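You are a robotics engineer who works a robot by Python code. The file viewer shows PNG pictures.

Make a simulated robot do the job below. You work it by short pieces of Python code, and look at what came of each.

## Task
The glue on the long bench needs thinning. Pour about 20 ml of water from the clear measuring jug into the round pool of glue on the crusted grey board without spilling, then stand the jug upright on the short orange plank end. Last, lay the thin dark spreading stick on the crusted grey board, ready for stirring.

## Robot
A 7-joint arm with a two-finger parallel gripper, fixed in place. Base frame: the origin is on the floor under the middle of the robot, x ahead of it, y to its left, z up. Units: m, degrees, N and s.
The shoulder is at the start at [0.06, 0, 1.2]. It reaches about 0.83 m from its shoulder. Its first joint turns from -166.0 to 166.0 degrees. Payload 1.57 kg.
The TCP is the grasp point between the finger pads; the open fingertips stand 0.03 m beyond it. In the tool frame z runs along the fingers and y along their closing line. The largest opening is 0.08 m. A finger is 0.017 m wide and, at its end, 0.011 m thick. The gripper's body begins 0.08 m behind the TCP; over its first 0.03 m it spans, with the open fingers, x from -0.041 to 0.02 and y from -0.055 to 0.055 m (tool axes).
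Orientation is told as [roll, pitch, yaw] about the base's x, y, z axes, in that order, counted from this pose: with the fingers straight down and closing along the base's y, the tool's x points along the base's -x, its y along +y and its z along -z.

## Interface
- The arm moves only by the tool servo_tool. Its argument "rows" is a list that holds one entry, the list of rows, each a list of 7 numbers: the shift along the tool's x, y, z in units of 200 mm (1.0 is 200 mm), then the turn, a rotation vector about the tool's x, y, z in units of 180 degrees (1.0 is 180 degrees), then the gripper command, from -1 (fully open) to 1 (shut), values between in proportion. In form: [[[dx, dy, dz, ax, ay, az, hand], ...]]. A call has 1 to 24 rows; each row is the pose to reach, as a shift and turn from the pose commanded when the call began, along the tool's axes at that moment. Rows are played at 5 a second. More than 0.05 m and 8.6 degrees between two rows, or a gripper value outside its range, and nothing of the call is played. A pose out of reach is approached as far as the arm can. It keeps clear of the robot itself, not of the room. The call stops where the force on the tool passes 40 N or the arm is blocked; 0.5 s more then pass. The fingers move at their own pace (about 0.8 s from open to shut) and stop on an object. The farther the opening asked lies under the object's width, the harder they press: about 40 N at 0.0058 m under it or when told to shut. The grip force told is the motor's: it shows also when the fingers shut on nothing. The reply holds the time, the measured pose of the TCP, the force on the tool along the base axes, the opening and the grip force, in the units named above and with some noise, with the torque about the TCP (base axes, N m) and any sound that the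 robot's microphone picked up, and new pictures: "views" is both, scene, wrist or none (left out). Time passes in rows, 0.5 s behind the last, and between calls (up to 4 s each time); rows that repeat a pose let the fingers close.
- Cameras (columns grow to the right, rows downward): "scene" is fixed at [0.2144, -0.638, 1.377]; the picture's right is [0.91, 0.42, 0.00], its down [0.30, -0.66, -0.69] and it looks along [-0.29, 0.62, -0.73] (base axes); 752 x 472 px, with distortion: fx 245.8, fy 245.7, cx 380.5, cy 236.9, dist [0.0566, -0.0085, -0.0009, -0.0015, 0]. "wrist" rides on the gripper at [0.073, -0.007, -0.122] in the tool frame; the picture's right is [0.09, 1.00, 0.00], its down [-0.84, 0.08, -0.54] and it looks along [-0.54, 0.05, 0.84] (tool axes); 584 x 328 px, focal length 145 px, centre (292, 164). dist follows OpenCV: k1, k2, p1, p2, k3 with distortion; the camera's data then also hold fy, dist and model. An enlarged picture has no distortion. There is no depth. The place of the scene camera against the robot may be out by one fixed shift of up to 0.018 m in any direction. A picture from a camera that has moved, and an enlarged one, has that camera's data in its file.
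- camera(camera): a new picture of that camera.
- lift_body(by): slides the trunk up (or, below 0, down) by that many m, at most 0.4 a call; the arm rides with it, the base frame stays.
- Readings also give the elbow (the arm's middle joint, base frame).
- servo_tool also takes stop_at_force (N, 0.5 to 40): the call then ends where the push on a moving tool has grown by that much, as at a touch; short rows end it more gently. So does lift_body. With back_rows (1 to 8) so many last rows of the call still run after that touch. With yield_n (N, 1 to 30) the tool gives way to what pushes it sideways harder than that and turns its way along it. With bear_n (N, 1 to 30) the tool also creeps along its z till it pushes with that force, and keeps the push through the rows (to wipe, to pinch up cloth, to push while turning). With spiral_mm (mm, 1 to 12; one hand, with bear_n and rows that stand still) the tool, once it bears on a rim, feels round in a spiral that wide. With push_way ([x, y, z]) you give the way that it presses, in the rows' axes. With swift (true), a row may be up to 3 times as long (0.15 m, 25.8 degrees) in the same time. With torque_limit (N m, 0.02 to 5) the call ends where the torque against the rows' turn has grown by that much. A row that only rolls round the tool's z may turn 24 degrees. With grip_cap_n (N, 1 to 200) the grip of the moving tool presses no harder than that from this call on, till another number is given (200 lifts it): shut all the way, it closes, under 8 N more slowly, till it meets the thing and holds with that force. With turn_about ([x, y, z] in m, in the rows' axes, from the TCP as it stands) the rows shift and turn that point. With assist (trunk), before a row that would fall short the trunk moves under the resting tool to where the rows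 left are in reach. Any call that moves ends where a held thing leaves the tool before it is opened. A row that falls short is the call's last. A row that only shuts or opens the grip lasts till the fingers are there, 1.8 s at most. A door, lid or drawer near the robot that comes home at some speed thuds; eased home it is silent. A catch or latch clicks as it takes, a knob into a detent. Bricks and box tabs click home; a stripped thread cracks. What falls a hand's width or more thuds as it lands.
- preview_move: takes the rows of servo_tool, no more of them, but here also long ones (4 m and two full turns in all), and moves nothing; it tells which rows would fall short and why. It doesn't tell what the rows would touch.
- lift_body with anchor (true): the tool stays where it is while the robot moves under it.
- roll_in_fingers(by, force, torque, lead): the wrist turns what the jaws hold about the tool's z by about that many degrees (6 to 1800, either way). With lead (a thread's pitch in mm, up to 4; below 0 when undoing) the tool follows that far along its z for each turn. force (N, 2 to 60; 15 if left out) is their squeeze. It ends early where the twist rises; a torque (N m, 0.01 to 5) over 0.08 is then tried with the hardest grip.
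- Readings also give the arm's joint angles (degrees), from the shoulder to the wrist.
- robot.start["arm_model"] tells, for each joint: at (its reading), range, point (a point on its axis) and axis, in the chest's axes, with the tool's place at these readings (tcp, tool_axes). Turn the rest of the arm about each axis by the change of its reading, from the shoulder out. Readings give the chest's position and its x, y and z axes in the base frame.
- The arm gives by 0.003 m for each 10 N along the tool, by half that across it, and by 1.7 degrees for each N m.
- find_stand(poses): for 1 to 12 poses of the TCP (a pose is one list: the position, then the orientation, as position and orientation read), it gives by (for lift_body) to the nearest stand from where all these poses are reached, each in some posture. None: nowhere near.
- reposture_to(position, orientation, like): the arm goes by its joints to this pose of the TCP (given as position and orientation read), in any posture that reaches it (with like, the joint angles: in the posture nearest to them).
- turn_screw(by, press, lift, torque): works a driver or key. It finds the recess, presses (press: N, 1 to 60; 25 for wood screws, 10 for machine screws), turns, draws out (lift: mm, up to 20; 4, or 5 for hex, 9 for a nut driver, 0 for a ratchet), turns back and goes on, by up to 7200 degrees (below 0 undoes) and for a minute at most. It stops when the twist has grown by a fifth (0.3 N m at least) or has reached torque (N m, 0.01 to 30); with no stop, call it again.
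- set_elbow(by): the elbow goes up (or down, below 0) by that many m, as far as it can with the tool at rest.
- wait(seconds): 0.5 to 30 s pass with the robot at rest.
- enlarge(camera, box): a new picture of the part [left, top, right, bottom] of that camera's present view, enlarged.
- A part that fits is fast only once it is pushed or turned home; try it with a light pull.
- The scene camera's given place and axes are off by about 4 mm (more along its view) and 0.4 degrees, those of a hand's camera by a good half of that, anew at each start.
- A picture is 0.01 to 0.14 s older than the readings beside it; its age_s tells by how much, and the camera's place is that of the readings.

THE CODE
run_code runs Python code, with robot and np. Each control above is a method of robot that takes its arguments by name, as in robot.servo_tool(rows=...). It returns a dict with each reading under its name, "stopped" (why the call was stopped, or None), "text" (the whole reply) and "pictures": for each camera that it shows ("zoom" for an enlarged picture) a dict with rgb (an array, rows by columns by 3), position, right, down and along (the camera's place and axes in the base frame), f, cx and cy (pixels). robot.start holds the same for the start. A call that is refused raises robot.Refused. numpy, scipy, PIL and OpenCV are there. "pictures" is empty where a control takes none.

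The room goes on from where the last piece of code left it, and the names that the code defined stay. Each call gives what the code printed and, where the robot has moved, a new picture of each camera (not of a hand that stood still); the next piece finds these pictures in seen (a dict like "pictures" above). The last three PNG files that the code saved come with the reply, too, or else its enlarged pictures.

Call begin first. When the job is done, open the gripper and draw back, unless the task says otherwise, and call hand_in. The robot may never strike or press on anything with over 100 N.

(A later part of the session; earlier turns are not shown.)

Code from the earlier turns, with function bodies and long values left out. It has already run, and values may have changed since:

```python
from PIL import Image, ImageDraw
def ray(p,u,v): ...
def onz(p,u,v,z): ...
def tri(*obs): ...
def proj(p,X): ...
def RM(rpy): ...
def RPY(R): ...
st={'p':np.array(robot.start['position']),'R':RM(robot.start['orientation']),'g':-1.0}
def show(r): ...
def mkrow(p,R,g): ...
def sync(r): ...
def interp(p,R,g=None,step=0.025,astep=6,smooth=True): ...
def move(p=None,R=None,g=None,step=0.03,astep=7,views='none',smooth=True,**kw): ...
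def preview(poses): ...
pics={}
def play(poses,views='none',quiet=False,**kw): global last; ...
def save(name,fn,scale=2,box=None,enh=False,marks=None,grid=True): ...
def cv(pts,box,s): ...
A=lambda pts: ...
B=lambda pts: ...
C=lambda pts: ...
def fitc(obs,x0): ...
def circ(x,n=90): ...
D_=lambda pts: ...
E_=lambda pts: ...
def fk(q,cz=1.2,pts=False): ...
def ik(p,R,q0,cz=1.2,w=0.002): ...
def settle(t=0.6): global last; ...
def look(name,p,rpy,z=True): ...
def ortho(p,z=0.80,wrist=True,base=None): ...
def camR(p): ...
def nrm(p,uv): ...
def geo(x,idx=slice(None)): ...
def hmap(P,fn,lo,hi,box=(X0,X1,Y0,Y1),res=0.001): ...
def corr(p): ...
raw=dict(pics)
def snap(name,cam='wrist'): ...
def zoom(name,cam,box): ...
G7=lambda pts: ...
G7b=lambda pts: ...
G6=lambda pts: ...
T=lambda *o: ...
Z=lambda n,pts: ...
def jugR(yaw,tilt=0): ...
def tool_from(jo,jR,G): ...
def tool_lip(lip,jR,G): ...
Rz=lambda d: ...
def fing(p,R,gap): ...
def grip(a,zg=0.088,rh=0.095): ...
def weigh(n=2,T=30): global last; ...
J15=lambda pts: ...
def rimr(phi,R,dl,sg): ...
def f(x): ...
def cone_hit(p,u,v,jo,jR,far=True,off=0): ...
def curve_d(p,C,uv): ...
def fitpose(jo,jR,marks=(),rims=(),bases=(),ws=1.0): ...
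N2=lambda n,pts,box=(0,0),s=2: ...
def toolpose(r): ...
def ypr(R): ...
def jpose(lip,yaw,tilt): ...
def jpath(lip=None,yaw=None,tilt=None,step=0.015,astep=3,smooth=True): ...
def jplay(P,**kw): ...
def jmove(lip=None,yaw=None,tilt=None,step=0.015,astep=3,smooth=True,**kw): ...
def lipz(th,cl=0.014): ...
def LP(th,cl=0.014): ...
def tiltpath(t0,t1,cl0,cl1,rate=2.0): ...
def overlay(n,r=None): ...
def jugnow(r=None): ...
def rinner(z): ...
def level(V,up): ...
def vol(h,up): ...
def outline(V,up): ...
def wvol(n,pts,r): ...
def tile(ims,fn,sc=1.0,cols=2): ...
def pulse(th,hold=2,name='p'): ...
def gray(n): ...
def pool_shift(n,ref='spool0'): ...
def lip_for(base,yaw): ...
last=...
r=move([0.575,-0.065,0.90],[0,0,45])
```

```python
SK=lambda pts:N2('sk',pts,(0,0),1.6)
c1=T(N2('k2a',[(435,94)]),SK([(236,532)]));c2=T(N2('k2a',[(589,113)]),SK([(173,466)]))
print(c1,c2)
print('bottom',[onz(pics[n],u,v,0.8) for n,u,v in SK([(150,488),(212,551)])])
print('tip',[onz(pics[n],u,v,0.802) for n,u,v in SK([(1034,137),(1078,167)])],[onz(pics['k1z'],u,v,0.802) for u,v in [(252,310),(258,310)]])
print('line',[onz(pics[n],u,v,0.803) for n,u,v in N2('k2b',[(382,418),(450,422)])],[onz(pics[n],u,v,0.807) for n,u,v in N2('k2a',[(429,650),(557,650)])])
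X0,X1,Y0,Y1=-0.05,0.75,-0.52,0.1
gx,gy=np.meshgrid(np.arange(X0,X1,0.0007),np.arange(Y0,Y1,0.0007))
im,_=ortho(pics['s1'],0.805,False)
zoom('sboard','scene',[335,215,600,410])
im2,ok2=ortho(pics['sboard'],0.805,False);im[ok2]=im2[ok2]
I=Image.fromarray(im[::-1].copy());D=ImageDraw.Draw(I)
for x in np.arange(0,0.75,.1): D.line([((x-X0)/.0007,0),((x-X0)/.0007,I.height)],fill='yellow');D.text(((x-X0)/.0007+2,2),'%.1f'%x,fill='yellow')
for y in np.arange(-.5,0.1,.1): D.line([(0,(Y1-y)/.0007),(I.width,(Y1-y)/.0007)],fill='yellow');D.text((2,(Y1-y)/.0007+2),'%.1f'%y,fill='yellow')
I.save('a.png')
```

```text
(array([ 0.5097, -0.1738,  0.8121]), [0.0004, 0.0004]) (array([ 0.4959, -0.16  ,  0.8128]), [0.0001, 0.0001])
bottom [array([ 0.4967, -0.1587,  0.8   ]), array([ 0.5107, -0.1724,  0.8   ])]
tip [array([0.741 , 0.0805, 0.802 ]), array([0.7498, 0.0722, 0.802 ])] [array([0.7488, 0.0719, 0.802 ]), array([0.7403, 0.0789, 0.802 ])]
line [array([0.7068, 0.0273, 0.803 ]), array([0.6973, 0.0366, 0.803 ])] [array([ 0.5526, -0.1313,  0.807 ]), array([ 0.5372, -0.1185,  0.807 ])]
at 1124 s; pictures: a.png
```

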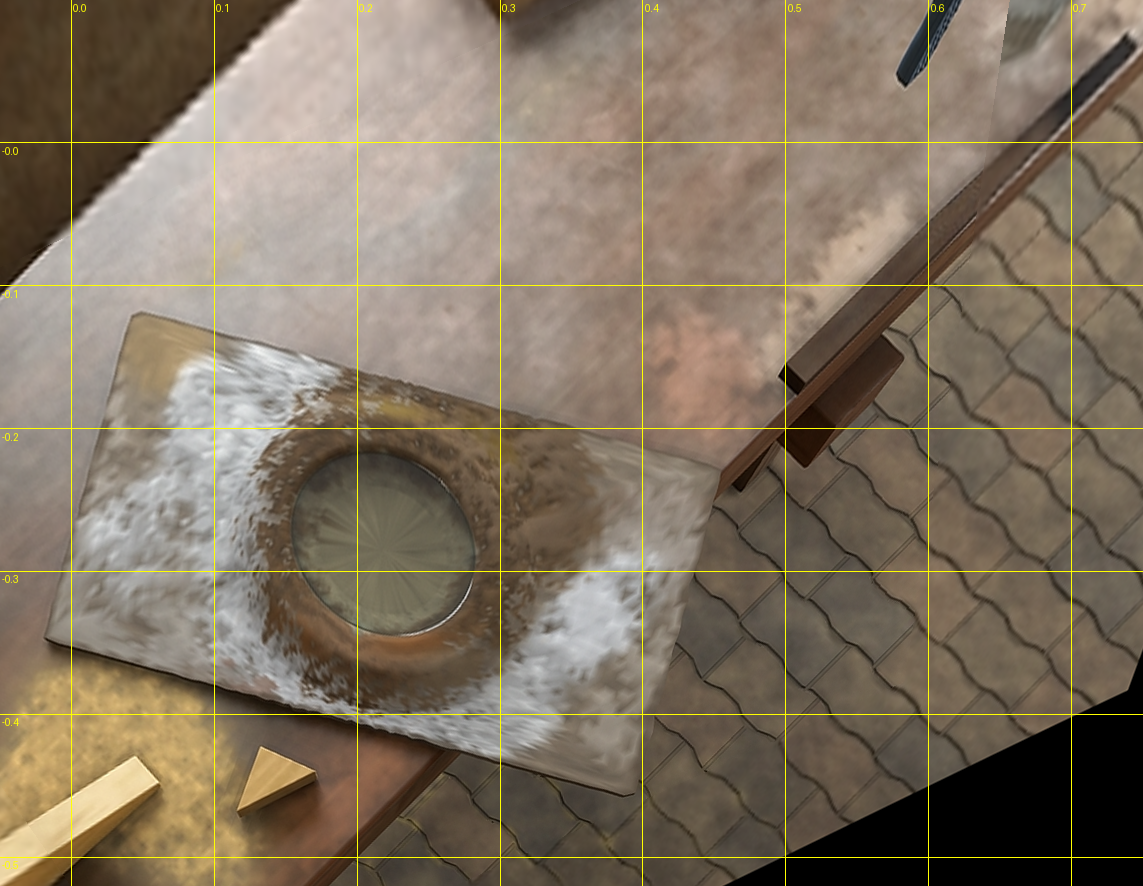

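```python
SE=np.array([0.5032,-0.1662]);SD=np.array([0.7071,0.7071]);SG=SE+0.115*SD;print(SG)
r=move([SG[0],SG[1],0.95],[0,0,45])
r=move(R=[0,0,-45],astep=8);r=move(R=[0,0,-135],astep=8)
r=move([SG[0],SG[1],0.865],[0,0,-135],g=0.0,step=0.015);settle(0.8)
snap('k3');zoom('k3z','wrist',[232,80,352,200])
p=pics['k3z'];tp,tR=toolpose(last)
ax_=[[*(SE+s*SD),0.8125-0.036*s] for s in np.arange(0,0.343,0.005)]
save('k3z','a.png',2,marks=[(proj(p,ax_),'red'),(proj(p,[[*(tp[:2]+s*tR[:2,0]),0.808] for s in np.arange(-.1,.1,.005)]),'lime'),(proj(p,fing(tp,tR,last['finger_gap'])),'yellow')])
```

```text
[ 0.5845 -0.0849]
t 1125.1 pos [0.586, -0.0841, 0.95] ori [-0.1, -0.2, 44.9] F [0.1, -0.2, 0.6] T [0.04, -0.02, -0.02] gap 0.0798 gf 0.2 stopped None
   q [-24.7, 91.1, 89.4, 67.6, -90.6, -90.8, -87.8] elbow [0.3455, 0.1002, 1.1698] chest [0.0003, -0.0001, 1.164]
   >> joints allow a turn about the tool's z of: [260.0, -80.0]
t 1128.8 pos [0.5866, -0.083, 0.9504] ori [-0.1, -0.1, -44.8] F [-0.6, -0.5, -0.2] T [-0.03, 0.0, -0.02] gap 0.0798 gf 0.1 stopped None
   q [-24.7, 92.3, 89.6, 67.3, -92.1, -91.2, 2.2] elbow [0.3456, 0.0986, 1.1698] chest [-0.001, -0.0007, 1.1549]
   >> joints allow a turn about the tool's z of: [170.0, -170.0]
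t 1132.5 pos [0.5851, -0.0843, 0.9511] ori [0.1, 0.1, -134.9] F [0.0, 0.6, -0.2] T [0.02, 0.03, 0.03] gap 0.0798 gf 0.0 stopped None
   q [-24.7, 90.2, 87.4, 67.8, -89.1, -92.4, 91.9] elbow [0.3458, 0.0964, 1.1667] chest [-0.0004, 0.0002, 1.1598]
   >> joints allow a turn about the tool's z of: [80.0, -260.0]
t 1134.6 pos [0.5864, -0.0843, 0.8655] ori [0.1, 0.1, -135.0] F [-0.3, -0.1, -0.5] T [-0.01, -0.02, -0.02] gap 0.0404 gf 0.0 stopped None
   q [-24.1, 82.6, 92.2, 65.8, -84.1, -84.9, 92.9] elbow [0.3438, 0.0949, 1.1195] chest [-0.0004, 0.0002, 1.1595]
   >> joints allow a turn about the tool's z of: [80.0, -270.0]
at 1135 s; pictures: scene, wrist, a.png
```

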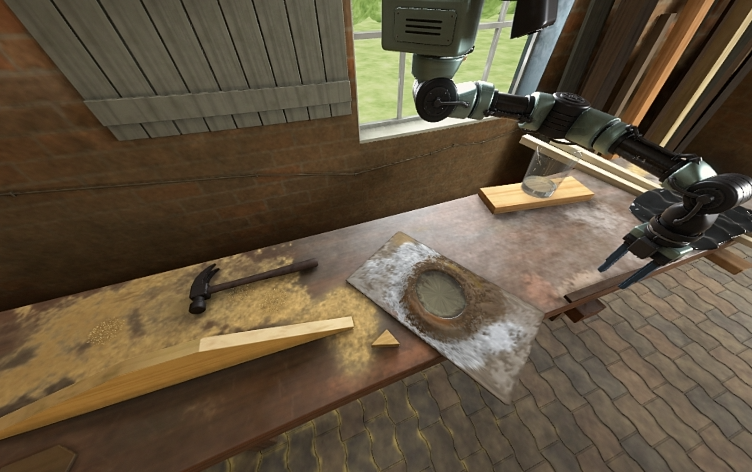

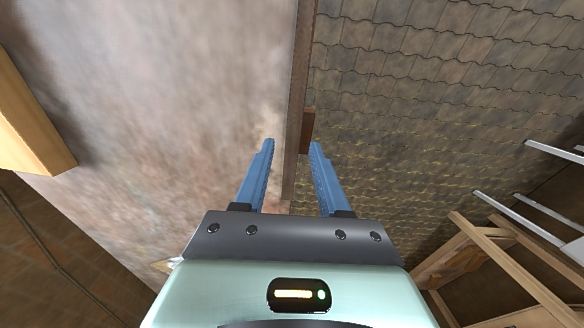

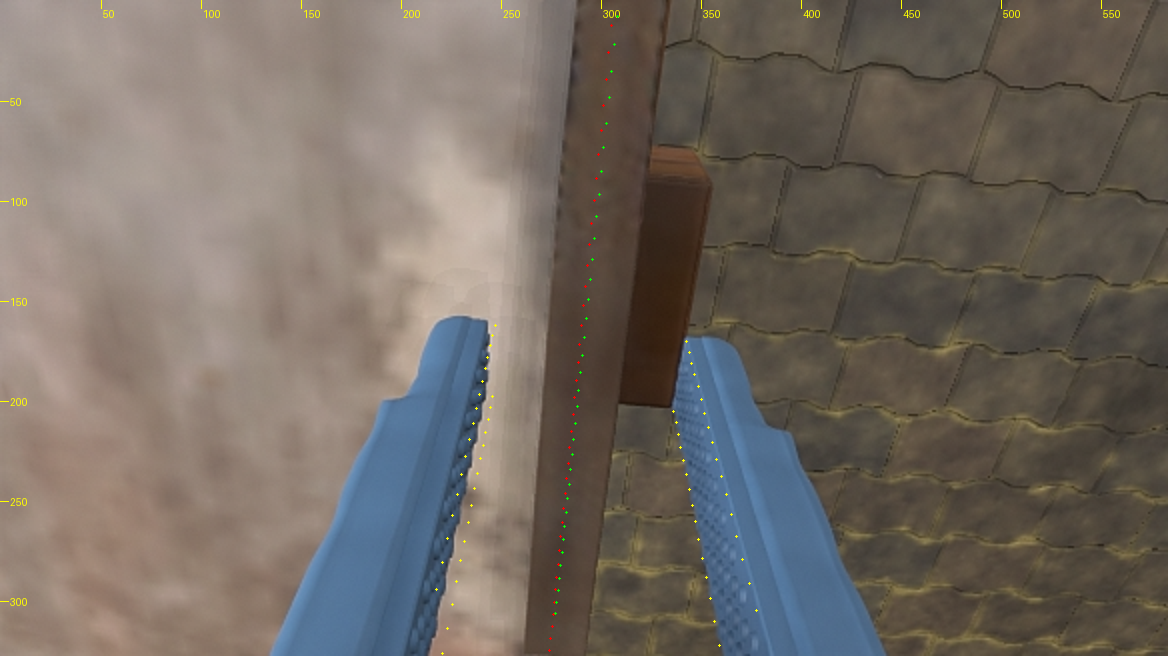

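```python
r=move([SG[0],SG[1],0.838],step=0.008)
r=move([SG[0],SG[1],0.828],step=0.001,smooth=False,stop_at_force=2.5)
zt=r['position'][2]
r=move([SG[0],SG[1],max(zt,0.830)+0.0012],step=0.001);settle(0.6);show(last)
r=play([(st['p'],st['R'],g) for g in [0.2,0.4,0.6,1,1,1,1,1,1,1]],grip_cap_n=15)
settle(0.8);show(last)
zoom('k4z','wrist',[232,80,352,200])
```

```text
t 1136.9 pos [0.5855, -0.0841, 0.8366] ori [0.1, 0.1, -135.0] F [-0.2, 0.5, -0.1] T [0.07, 0.0, 0.0] gap 0.0404 gf 0.0 stopped None
   q [-23.4, 79.8, 93.2, 64.0, -82.1, -82.6, 93.5] elbow [0.3431, 0.0899, 1.1076] chest [-0.0004, 0.0002, 1.1595]
   >> joints allow a turn about the tool's z of: [70.0, -270.0]
t 1139.5 pos [0.5855, -0.0846, 0.8289] ori [0.1, 0.1, -135.0] F [0.0, 0.3, 0.3] T [0.0, 0.01, -0.03] gap 0.0404 gf 0.1 stopped stopped in row 11: the force on the tool changed by as much as was asked; the commanded pose now lies on the row's line, as far along as the tool got
   q [-23.3, 79.0, 93.4, 63.5, -81.6, -82.0, 93.9] elbow [0.3426, 0.0856, 1.0995] chest [-0.0004, 0.0002, 1.1595]
   >> joints allow a turn about the tool's z of: [70.0, -270.0]
   >> stopped in row 11: the force on the tool changed by as much as was asked; the commanded pose now lies on the row's line, as far along as the tool got
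t 1140.5 pos [0.5857, -0.0846, 0.8326] ori [0.1, 0.1, -135.0] F [-0.4, -0.1, 0.1] T [0.01, -0.02, 0.02] gap 0.0404 gf 0.2 stopped None
   q [-23.5, 79.2, 93.2, 64.1, -81.6, -82.3, 93.5] elbow [0.342, 0.0881, 1.1016] chest [-0.0004, 0.0002, 1.1595]
   >> joints allow a turn about the tool's z of: [70.0, -270.0]
t 1141.1 pos [0.5858, -0.0846, 0.8325] ori [0.1, 0.1, -135.0] F [0.2, -0.5, 0.4] T [0.0, 0.01, 0.0] gap 0.0404 gf 0.0 stopped None
   q [-23.5, 79.2, 93.2, 64.0, -81.6, -82.3, 93.5] elbow [0.343, 0.0928, 1.1021] chest [-0.0004, 0.0002, 1.1595]
   >> mean force: [-0.22, -0.03, 0.02]
t 1144.6 pos [0.5858, -0.0847, 0.8325] ori [0.1, 0.1, -135.0] F [-0.5, 0.0, -0.7] T [0.0, -0.03, 0.03] gap 0.0194 gf 12.0 stopped None
   q [-23.5, 79.2, 93.2, 64.0, -81.6, -82.3, 93.5] elbow [0.343, 0.0928, 1.1021] chest [-0.0004, 0.0002, 1.1595]
   >> mean force: [0.01, 0.02, 0.16]
   >> joints allow a turn about the tool's z of: [70.0, -270.0]
t 1145.4 pos [0.5858, -0.0847, 0.8325] ori [0.1, 0.1, -135.0] F [0.6, -0.6, 0.6] T [0.01, -0.03, 0.0] gap 0.0194 gf 12.1 stopped None
   q [-23.5, 79.2, 93.2, 64.0, -81.6, -82.3, 93.6] elbow [0.343, 0.0928, 1.1021] chest [-0.0004, 0.0002, 1.1595]
   >> mean force: [-0.27, 0.01, -0.47]
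at 1145 s; pictures: scene, wrist, 298_zoom.png
```

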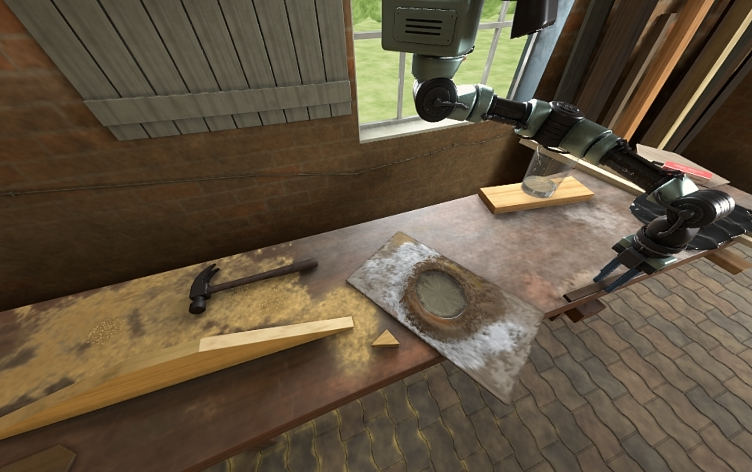

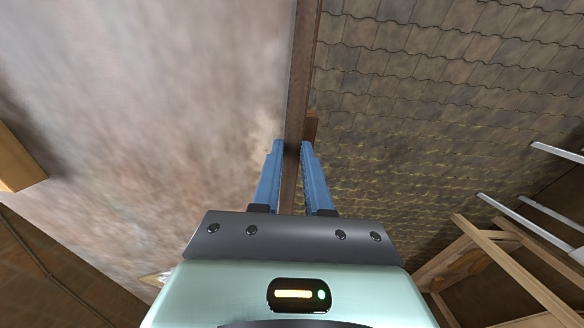

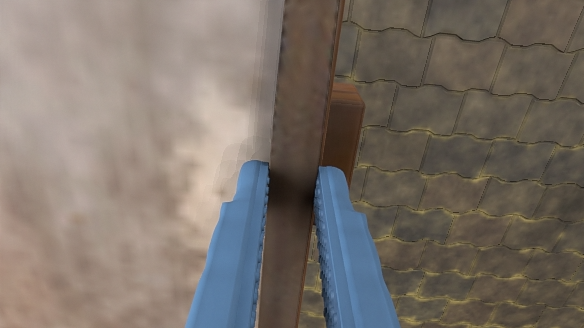

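```python
r=play([(st['p'],st['R'],g) for g in [0.5,0.3,0.3]],quiet=True)
for i in range(4):
    dz=0.8302-last['position'][2]
    if abs(dz)<0.0006: break
    r=play([(st['p']+[0,0,max(dz,-0.001)],st['R'],0.3)]*2,quiet=True);print(r['position'],r['ft_force'])
r=play([(st['p'],st['R'],g) for g in [0.5,1,1,1,1,1,1,1]],grip_cap_n=22)
ZG=r['position'][2];PG=np.array(r['position'])
r=move(st['p']+[0,0,0.012],step=0.003)
r=move(st['p']+[-0.04,0.04,0.012],step=0.01);settle(2);show(last)
zoom('sk2','scene',[530,215,680,320])
```

```text
[0.5848, -0.0846, 0.8327] [0.2, 0.0, 0.0]
[0.5842, -0.0852, 0.8314] [0.4, -0.4, -0.8]
[0.5848, -0.0851, 0.8306] [0.1, 0.4, 0.0]
t 1149.7 pos [0.5848, -0.0851, 0.8306] ori [0.1, 0.1, -135.0] F [-0.1, 0.6, -0.2] T [0.03, -0.04, 0.02] gap 0.0193 gf 18.4 stopped None
   q [-23.3, 78.9, 93.3, 63.7, -81.4, -82.1, 93.7] elbow [0.3409, 0.087, 1.1016] chest [-0.0004, 0.0002, 1.1595]
   >> mean force: [0.18, 0.03, -0.02]
   >> joints allow a turn about the tool's z of: [70.0, -270.0]
t 1151.2 pos [0.5846, -0.0843, 0.8419] ori [0.1, 0.1, -135.0] F [0.5, 0.8, -0.7] T [-0.02, 0.01, 0.01] gap 0.0193 gf 18.7 stopped None
   q [-23.7, 79.8, 92.5, 64.6, -81.8, -83.3, 93.3] elbow [0.3411, 0.094, 1.1053] chest [-0.0004, 0.0002, 1.1595]
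   >> joints allow a turn about the tool's z of: [70.0, -270.0]
t 1153.3 pos [0.5443, -0.0463, 0.8545] ori [0.1, 0.1, -135.0] F [0.8, -0.4, 0.9] T [0.0, 0.0, -0.03] gap 0.0193 gf 19.2 stopped None
   q [-36.3, 80.1, 93.0, 81.9, -80.5, -85.6, 88.8] elbow [0.3135, 0.15, 1.1064] chest [-0.0004, 0.0003, 1.1595]
   >> joints allow a turn about the tool's z of: [80.0, -280.0]
t 1155.3 pos [0.5445, -0.0464, 0.8545] ori [0.1, 0.1, -135.0] F [-1.3, 0.1, -0.3] T [0.0, -0.02, 0.01] gap 0.0193 gf 18.2 stopped None
   q [-36.3, 80.1, 93.0, 81.8, -80.5, -85.6, 88.8] elbow [0.3153, 0.1492, 1.1082] chest [-0.0004, 0.0002, 1.1595]
   >> mean force: [-0.18, 0.02, -0.34]
at 1155 s; pictures: scene, wrist, 308_zoom.png
```

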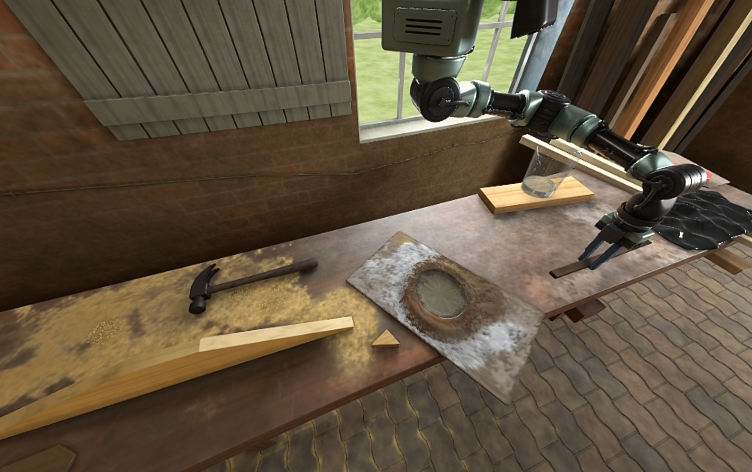

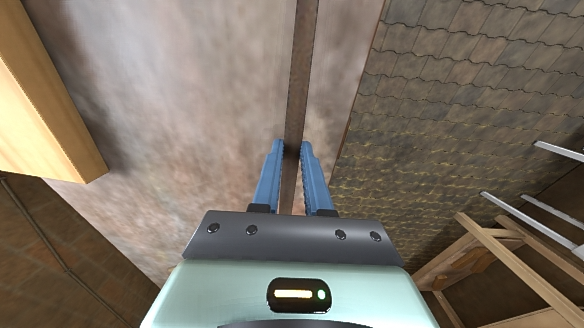

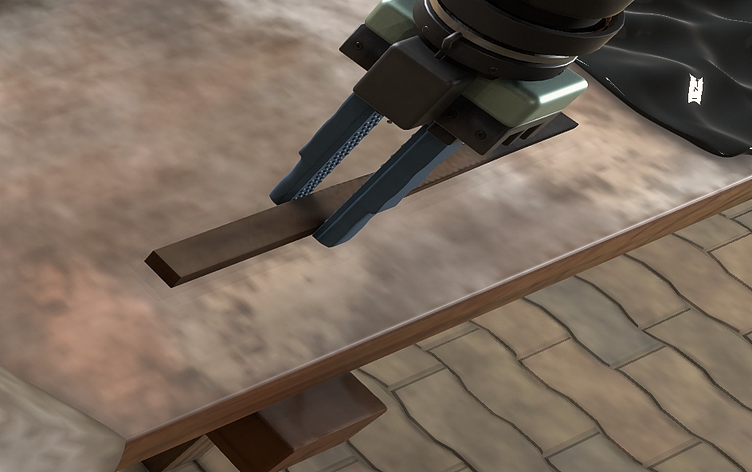

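```python
tp,tR=toolpose(last)
print('thick end bottom',[onz(pics['sk2'],*q,0.8+tp[2]-ZG)[:2]-tp[:2] for q in [(144,261),(169,288)]],'tip',onz(pics['sk2'],578,125,0.802+tp[2]-ZG)[:2]-tp[:2], 'expected',np.array([0.7498,0.0722])-PG[:2])
bo=np.array([-0.018,-0.347]);bu=np.array([0.966,-0.258]);bv=np.array([0.258,0.966])
E0=bo+0.017*bu+0.015*bv;pc_=np.array([0.217,-0.287])
d=pc_-E0;ang=np.degrees(np.arctan2(d[1],d[0])+np.arcsin(0.117/np.linalg.norm(d)));print(E0,ang)
TD=np.array([np.cos(np.radians(ang)),np.sin(np.radians(ang))]);TG=E0+0.115*TD;print(TG,E0+0.343*TD)
r=robot.lift_body(by=0.05);sync(r)
r=robot.lift_body(by=0.04,anchor=True);sync(r)
RT=RM([0,0,ang-180])
preview([(np.array([.3,-.16,.90]),RT,1),(np.array([*TG,.90]),RT,1),(np.array([*TG,.835]),RT,1)])
r=move([0.30,-0.15,0.90],RT,step=0.02)
r=move([*TG,0.89],RT,step=0.02)
r=move([*TG,0.856],RT,step=0.008);settle(1)
zoom('sk3','scene',[335,200,485,330]);snap('k5')
```

```text
thick end bottom [array([-0.0893, -0.0722]), array([-0.0765, -0.0866])] tip [0.1634 0.1571] expected [0.165  0.1573]
[ 0.0023 -0.3369] 45.14106912871995
[ 0.0834 -0.2554] [ 0.2442 -0.0938]
every row is in reach
t 1162.2 pos [0.3013, -0.1499, 0.8984] ori [0.1, 0.1, -135.0] F [0.4, 0.3, 0.3] T [-0.01, -0.06, -0.01] gap 0.0193 gf 18.6 stopped None
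   q [-38.2, 71.1, 107.8, 129.9, -64.2, -89.2, 40.2] elbow [0.2979, 0.1508, 1.1438] chest [-0.0005, 0.0001, 1.2476]
   >> joints allow a turn about the tool's z of: [140.0, -230.0]
t 1166.3 pos [0.0835, -0.2553, 0.8906] ori [0.1, 0.1, -135.0] F [-0.4, -0.4, -0.6] T [0.01, -0.01, -0.01] gap 0.0193 gf 18.5 stopped None
   q [5.5, 57.2, 109.4, 134.0, -53.6, -100.1, -6.9] elbow [0.3034, -0.0527, 1.0789] chest [0.0003, 0.0004, 1.2512]
   >> joints allow a turn about the tool's z of: [200.0, -180.0]
t 1168.1 pos [0.0839, -0.2558, 0.855] ori [0.1, 0.1, -135.0] F [-0.5, 0.2, -0.4] T [-0.03, -0.02, -0.01] gap 0.0193 gf 19.0 stopped None
   q [4.0, 56.2, 115.0, 130.1, -49.0, -95.2, -5.0] elbow [0.3024, -0.0437, 1.073] chest [0.0003, 0.0004, 1.2512]
   >> joints allow a turn about the tool's z of: [210.0, -190.0]
at 1169 s; pictures: scene, wrist, 317_zoom.png
```

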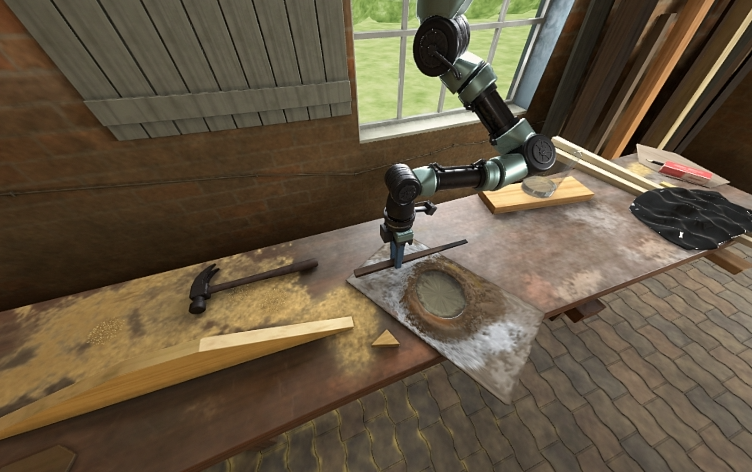

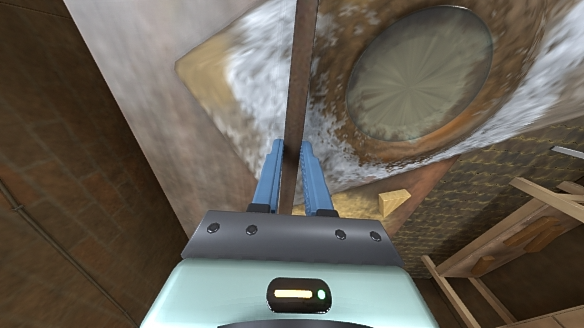

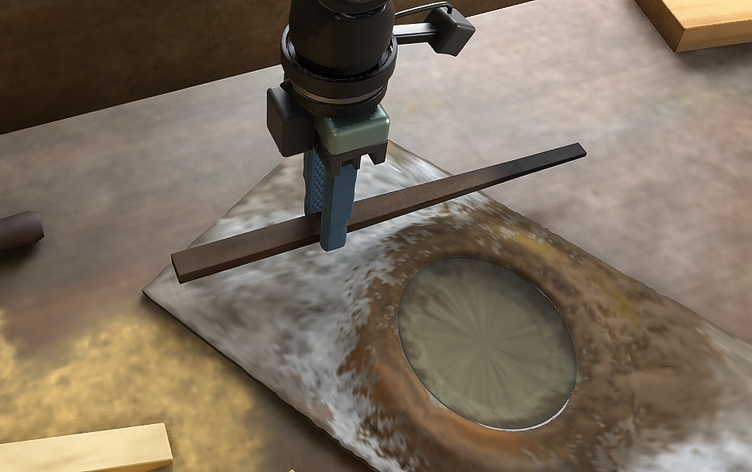

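```python
r=move([*TG,0.844],RT,step=0.004,stop_at_force=2.5)
if not r['stopped']: r=move([*TG,0.832],RT,step=0.001,smooth=False,stop_at_force=2.5)
settle(1.5);show(last)
zoom('sk4','scene',[335,215,485,330])
```

```text
t 1170.5 pos [0.0845, -0.2551, 0.842] ori [0.1, 0.1, -135.0] F [0.2, -0.3, -0.8] T [0.0, 0.0, 0.01] gap 0.0193 gf 19.0 stopped None
   q [3.7, 55.7, 116.8, 128.6, -47.6, -93.5, -4.4] elbow [0.2963, -0.0402, 1.0699] chest [0.0003, 0.0004, 1.2512]
   >> joints allow a turn about the tool's z of: [210.0, -200.0]
t 1172.3 pos [0.0834, -0.2564, 0.8386] ori [0.1, 0.1, -135.0] F [-0.4, -0.6, -0.1] T [-0.01, -0.02, 0.02] gap 0.0193 gf 19.1 stopped stopped in row 6: the force on the tool changed by as much as was asked; the commanded pose now lies on the row's line, as far along as the tool got
   q [3.9, 55.5, 117.1, 128.0, -47.2, -93.1, -4.3] elbow [0.2961, -0.0445, 1.0692] chest [0.0003, 0.0004, 1.2512]
   >> joints allow a turn about the tool's z of: [210.0, -200.0]
   >> stopped in row 6: the force on the tool changed by as much as was asked; the commanded pose now lies on the row's line, as far along as the tool got
t 1173.8 pos [0.0835, -0.2564, 0.8386] ori [0.1, 0.1, -135.0] F [0.5, 0.3, -0.5] T [0.02, 0.02, 0.01] gap 0.0193 gf 18.8 stopped None
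   q [3.9, 55.5, 117.1, 128.0, -47.2, -93.1, -4.3] elbow [0.2961, -0.0445, 1.0692] chest [0.0003, 0.0004, 1.2512]
   >> mean force: [-0.13, 0.14, -0.27]
at 1174 s; pictures: scene, wrist, 323_zoom.png
```

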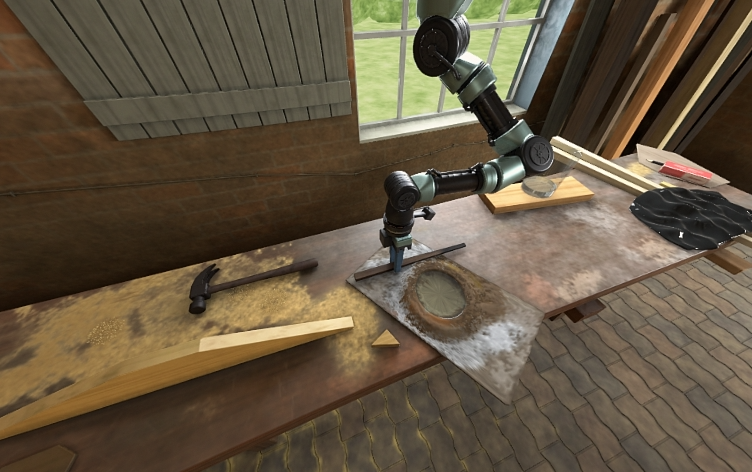

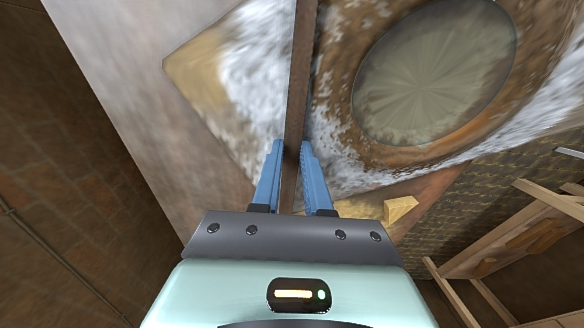

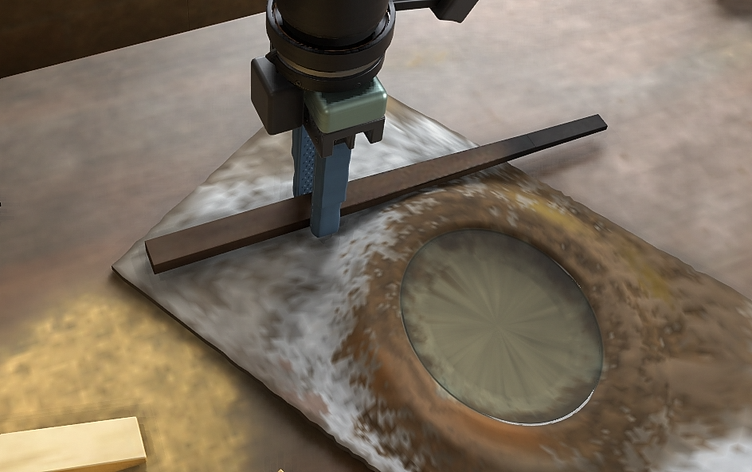

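```python
for i in range(5):
    r=play([(st['p']+[0,0,-0.001],st['R'],1.0)]*2,quiet=True)
    last=robot.wait(seconds=2);print(last['position'],last['mean force'],last['wrist_torque'])
    if last['mean force'][2]>0.6: break
zoom('sk5','scene',[335,215,485,330])
tp,tR=toolpose(last)
save('sk5','a.png',2,(90,90,640,330),marks=[(proj(pics['sk5'],[[*(tp[:2]+(s-.115)*SD+0.0097*np.array([.7071,-.7071])),tp[2]-ZG+0.8] for s in np.arange(0,.344,.0049)]),'red')])
```

```text
[0.0834, -0.2562, 0.8381] [-0.64, 0.14, 2.06] [0.1, -0.06, 0.03]
at 1176 s; pictures: scene, wrist, a.png
```

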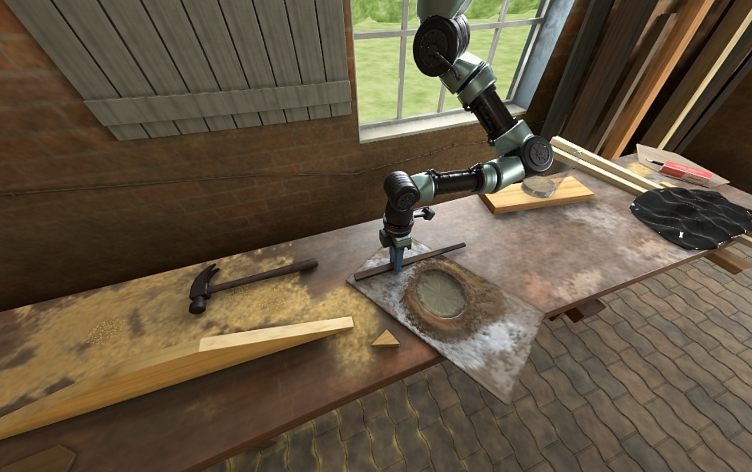

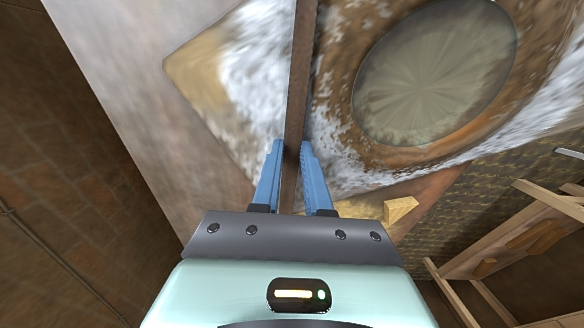

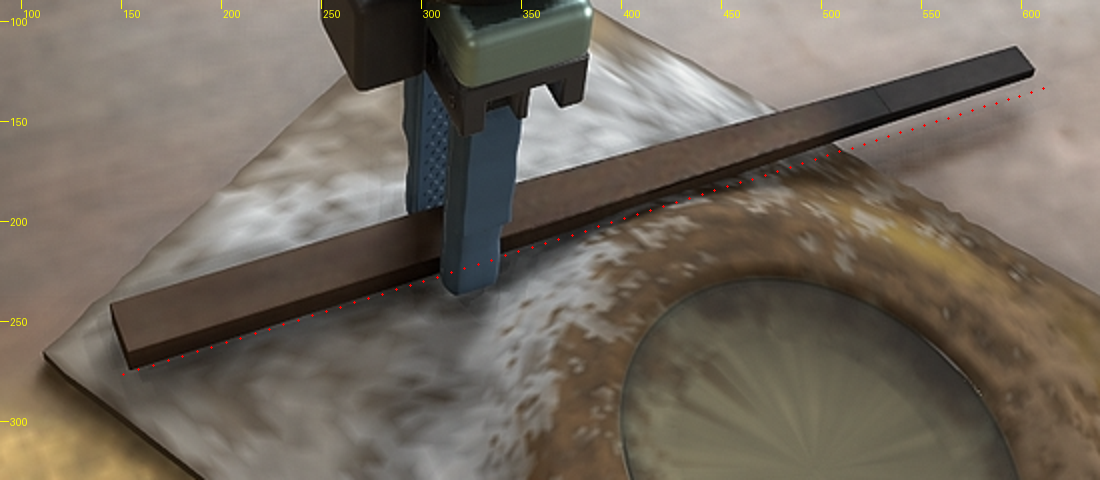

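```python
r=move(st['p']+[0,0,0.007],step=0.003)
ang2=ang+4;TD=np.array([np.cos(np.radians(ang2)),np.sin(np.radians(ang2))]);TG=E0+0.114*TD;RT=RM([0,0,ang2-180])
r=move([*TG,0.843],RT,step=0.004,astep=1.5)
r=move([*TG,0.832],RT,step=0.001,smooth=False,stop_at_force=2.5)
last=robot.wait(seconds=2);show(last)
if last['mean force'][2]<0.3:
  for i in range(4):
    r=play([(st['p']+[0,0,-0.0008],st['R'],1.0)]*2,quiet=True)
    last=robot.wait(seconds=2);print(last['position'],last['mean force'],last['wrist_torque'])
    if last['mean force'][2]>0.4: break
zoom('sk6','scene',[335,215,485,330])
```

```text
t 1177.5 pos [0.0842, -0.2559, 0.8446] ori [0.1, 0.0, -135.0] F [-0.7, -0.3, 0.4] T [-0.01, 0.02, 0.01] gap 0.0193 gf 19.3 stopped None
   q [3.9, 55.7, 116.4, 128.7, -47.8, -93.8, -4.4] elbow [0.2974, -0.0425, 1.0721] chest [0.0003, 0.0004, 1.2512]
   >> joints allow a turn about the tool's z of: [210.0, -200.0]
t 1178.9 pos [0.0786, -0.2498, 0.843] ori [0.1, -0.1, -130.8] F [-0.5, -0.8, -0.8] T [-0.05, 0.01, -0.03] gap 0.0193 gf 18.3 stopped None
   q [2.9, 54.2, 117.6, 129.8, -46.1, -94.8, -9.0] elbow [0.291, -0.0382, 1.0626] chest [0.0003, 0.0004, 1.2512]
   >> joints allow a turn about the tool's z of: [220.0, -190.0]
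t 1181.8 pos [0.0766, -0.2498, 0.835] ori [0.1, -0.1, -130.8] F [0.8, -0.8, -0.9] T [-0.02, 0.06, 0.04] gap 0.0193 gf 18.7 stopped stopped in row 12: the force on the tool changed by as much as was asked; the commanded pose now lies on the row's line, as far along as the tool got
   q [2.8, 53.9, 118.7, 128.7, -45.2, -93.7, -8.7] elbow [0.2924, -0.0367, 1.0614] chest [0.0003, 0.0004, 1.2512]
   >> joints allow a turn about the tool's z of: [220.0, -200.0]
   >> stopped in row 12: the force on the tool changed by as much as was asked; the commanded pose now lies on the row's line, as far along as the tool got
t 1183.8 pos [0.0766, -0.2498, 0.835] ori [0.1, -0.1, -130.8] F [-0.6, 0.9, 0.6] T [-0.03, -0.01, -0.02] gap 0.0193 gf 18.8 stopped None
   q [2.8, 53.9, 118.7, 128.7, -45.2, -93.7, -8.7] elbow [0.2924, -0.0367, 1.0614] chest [0.0003, 0.0004, 1.2512]
   >> mean force: [-0.08, 0.12, 0.21]
[0.0766, -0.2498, 0.835] [0.13, 0.21, 2.79] [-0.05, 0.09, -0.04]
at 1186 s; pictures: scene, wrist, 335_zoom.png
```

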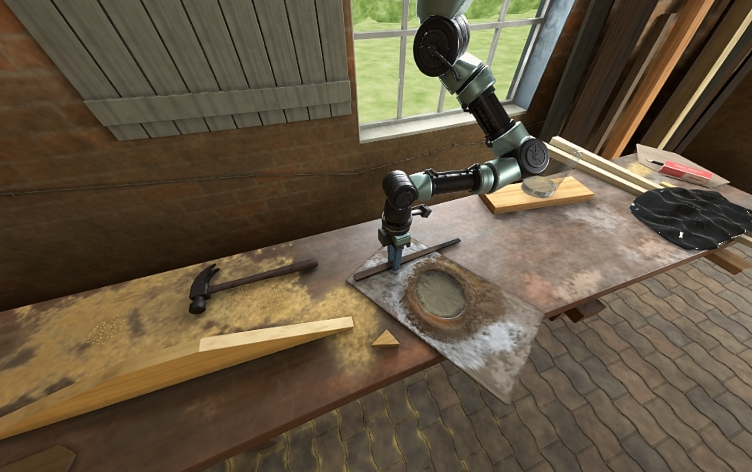

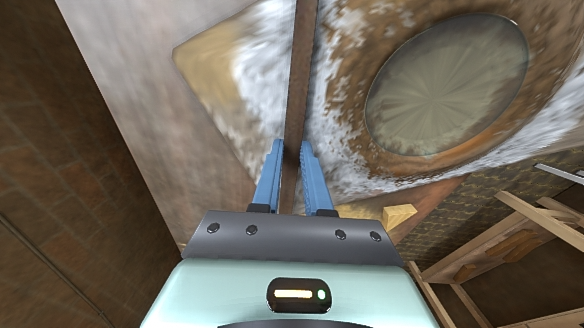

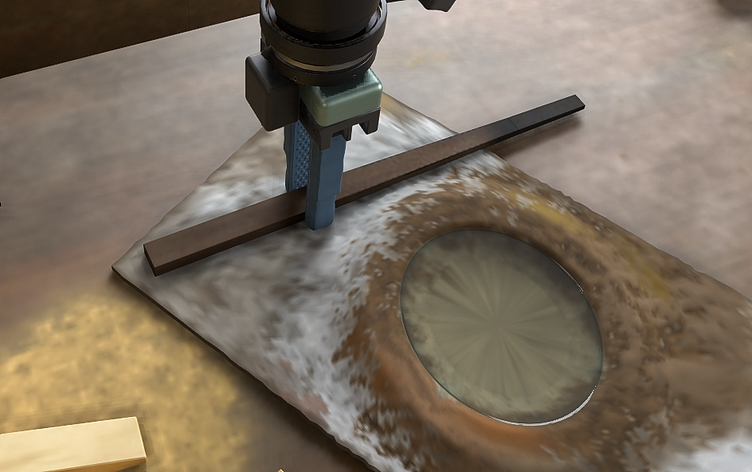

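```python
r=play([(st['p']+[0,0,0.0007],st['R'],1.0)]*2,quiet=True)
r=play([(st['p'],st['R'],g) for g in [0.55,0.4,0.2,0.15,0.15]])
r=move(st['p']+[0,0,0.03],step=0.006)
r=move(st['p']+[0.02,0,0.09],g=-1,step=0.02);settle(1)
snap('f1');zoom('f1z','wrist',[146,0,438,164])
r=robot.lift_body(by=0.08);sync(r)
r=move([0.36,-0.22,1.12],[0,0,-90]);settle(3)
zoom('sf1','scene',[335,205,560,410]);zoom('sf2','scene',[470,125,610,230])
```

```text
t 1188.9 pos [0.0766, -0.2497, 0.835] ori [0.0, -0.1, -130.8] F [-0.3, 0.3, 0.1] T [-0.01, 0.01, 0.0] gap 0.034 gf 0.0 stopped None
   q [2.8, 53.9, 118.7, 128.7, -45.2, -93.7, -8.7] elbow [0.2924, -0.0367, 1.0614] chest [0.0003, 0.0004, 1.2512]
   >> mean force: [0.07, 0.0, 0.08]
   >> joints allow a turn about the tool's z of: [220.0, -200.0]
t 1190.9 pos [0.0779, -0.2517, 0.8661] ori [0.0, -0.1, -130.8] F [0.8, -0.6, -0.9] T [-0.01, 0.0, 0.0] gap 0.034 gf 0.0 stopped None
   q [3.5, 54.6, 114.2, 132.4, -48.7, -98.1, -9.7] elbow [0.2964, -0.0451, 1.0675] chest [0.0003, 0.0004, 1.2512]
   >> joints allow a turn about the tool's z of: [220.0, -180.0]
t 1192.7 pos [0.0971, -0.2498, 0.9562] ori [0.1, -0.2, -130.8] F [0.0, -0.5, -0.4] T [0.01, -0.02, -0.03] gap 0.0797 gf 0.1 stopped None
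   q [7.3, 69.6, 99.9, 140.0, -69.3, -99.3, -16.5] elbow [0.3338, -0.0638, 1.1444] chest [-0.0004, -0.0003, 1.2508]
   >> joints allow a turn about the tool's z of: [190.0, -160.0]
t 1198.5 pos [0.3593, -0.2178, 1.1196] ori [-0.1, -0.1, -89.9] F [-0.3, -0.9, -0.1] T [0.04, 0.02, 0.02] gap 0.0797 gf 0.0 stopped None
   q [-21.1, 82.6, 82.9, 115.6, -86.3, -99.6, -3.7] elbow [0.3498, 0.0799, 1.2971] chest [-0.0005, 0.0003, 1.3312]
   >> joints allow a turn about the tool's z of: [170.0, -170.0]
at 1201 s; pictures: scene, wrist, 343_zoom.png, 347_zoom.png, 348_zoom.png
```

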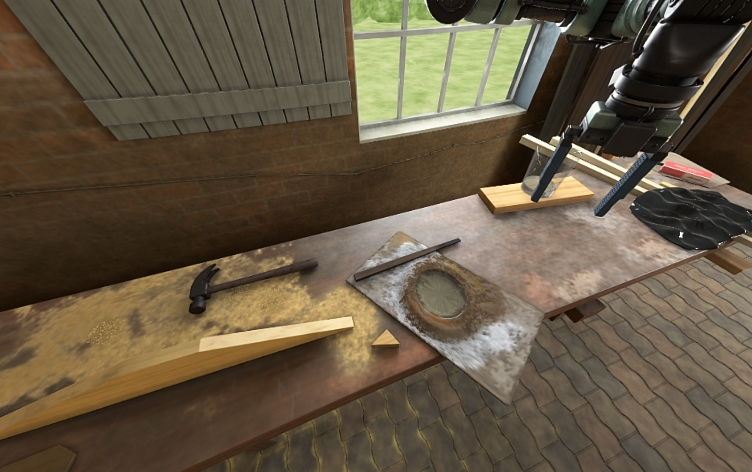

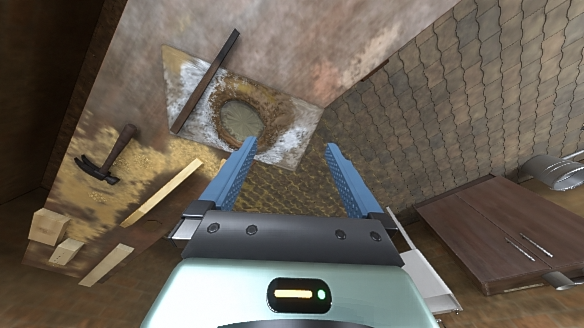

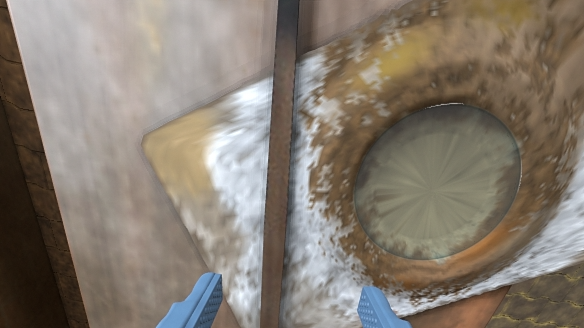

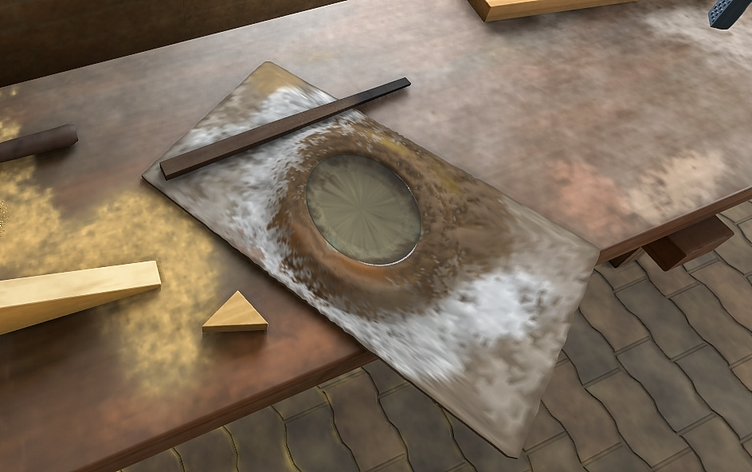

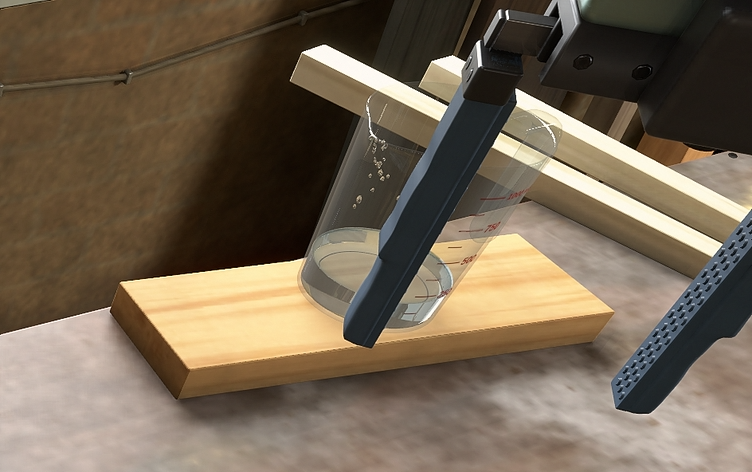

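```python
zoom('far','wrist',[15,170,165,300])
r=move([0.45,-0.15,1.2],[0,0,-60]);settle(3)
snap('sfin','scene')
a=np.array(raw['s1']['rgb']).astype(float);b=np.array(pics['sfin']['rgb']).astype(float)
d=np.clip(np.abs(a*b.mean()/a.mean()-b).max(2)*3,0,255).astype(np.uint8)
Image.fromarray(d).resize((1128,708)).save('a.png');save('far','b.png',1.5,grid=False)
tile([pics['w15j']['rgb'][140:320,150:350],pics['r2j']['rgb'][150:328,150:350]],'c.png',3)
```

```text
t 1203.2 pos [0.4518, -0.1483, 1.1998] ori [0.0, -0.1, -59.9] F [0.3, -0.6, -0.2] T [-0.04, -0.02, 0.0] gap 0.0797 gf 0.1 stopped None
   q [-30.1, 96.0, 78.6, 101.2, -98.1, -99.7, -12.5] elbow [0.3287, 0.1255, 1.3689] chest [-0.0006, 0.0003, 1.3311]
   >> joints allow a turn about the tool's z of: [180.0, -160.0]
at 1206 s; pictures: scene, wrist, a.png, b.png, c.png
```

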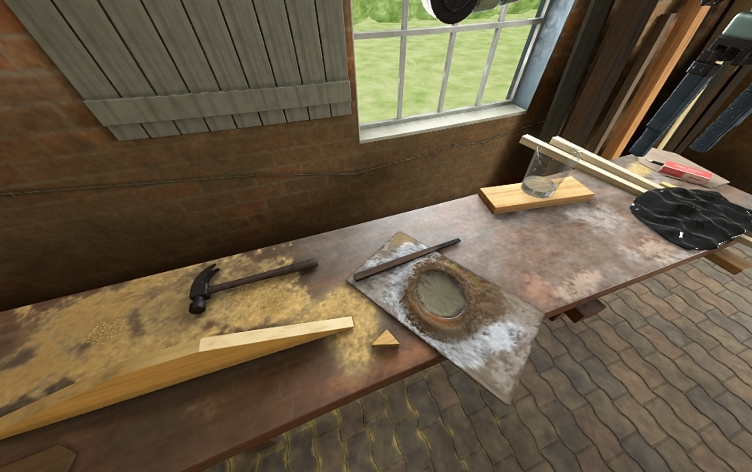

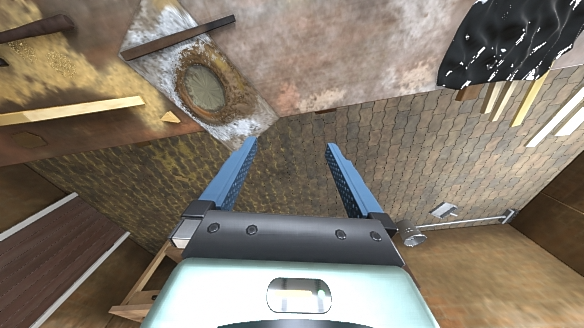

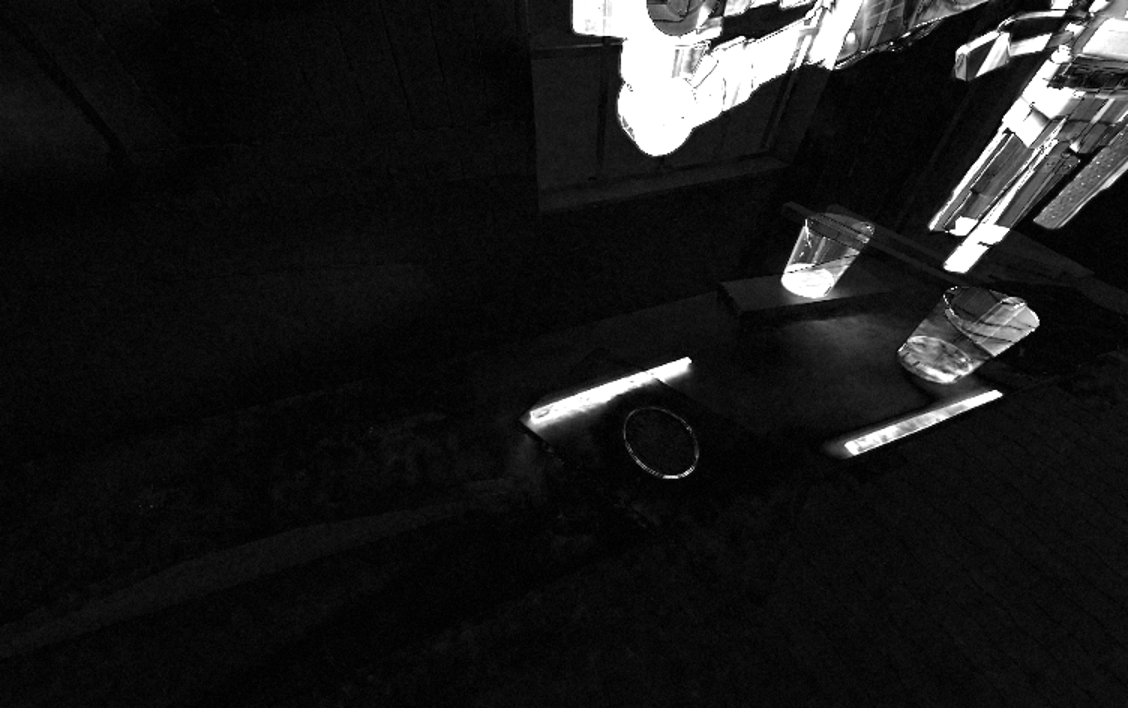

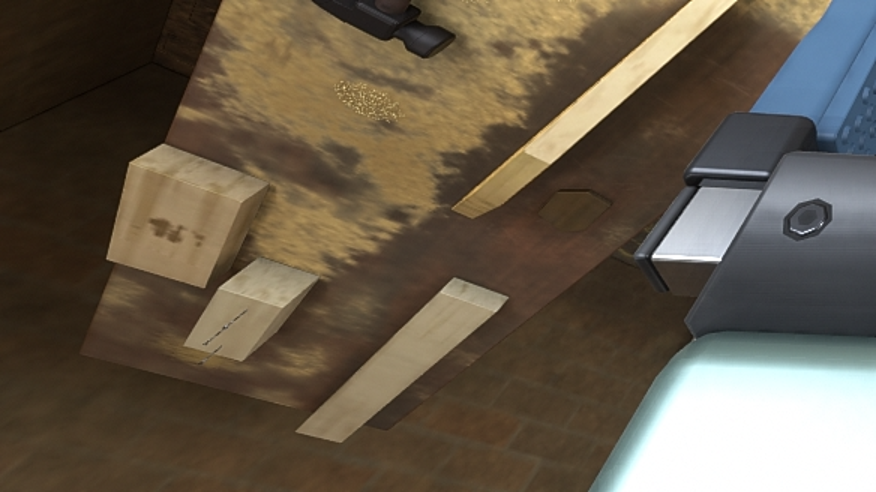

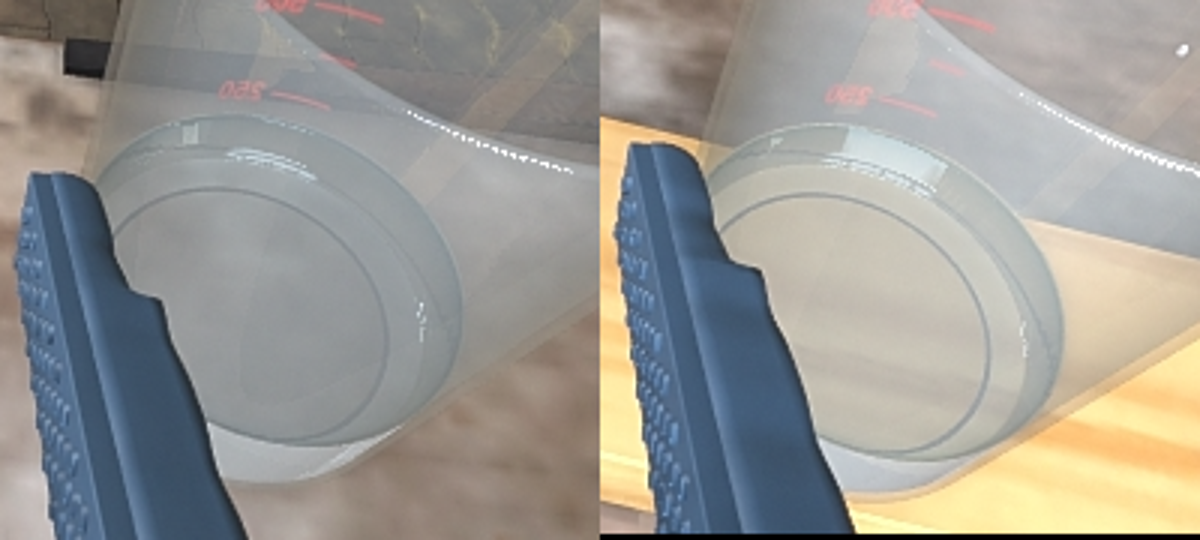

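Request:
hand_in()

```text
Handed in.
```

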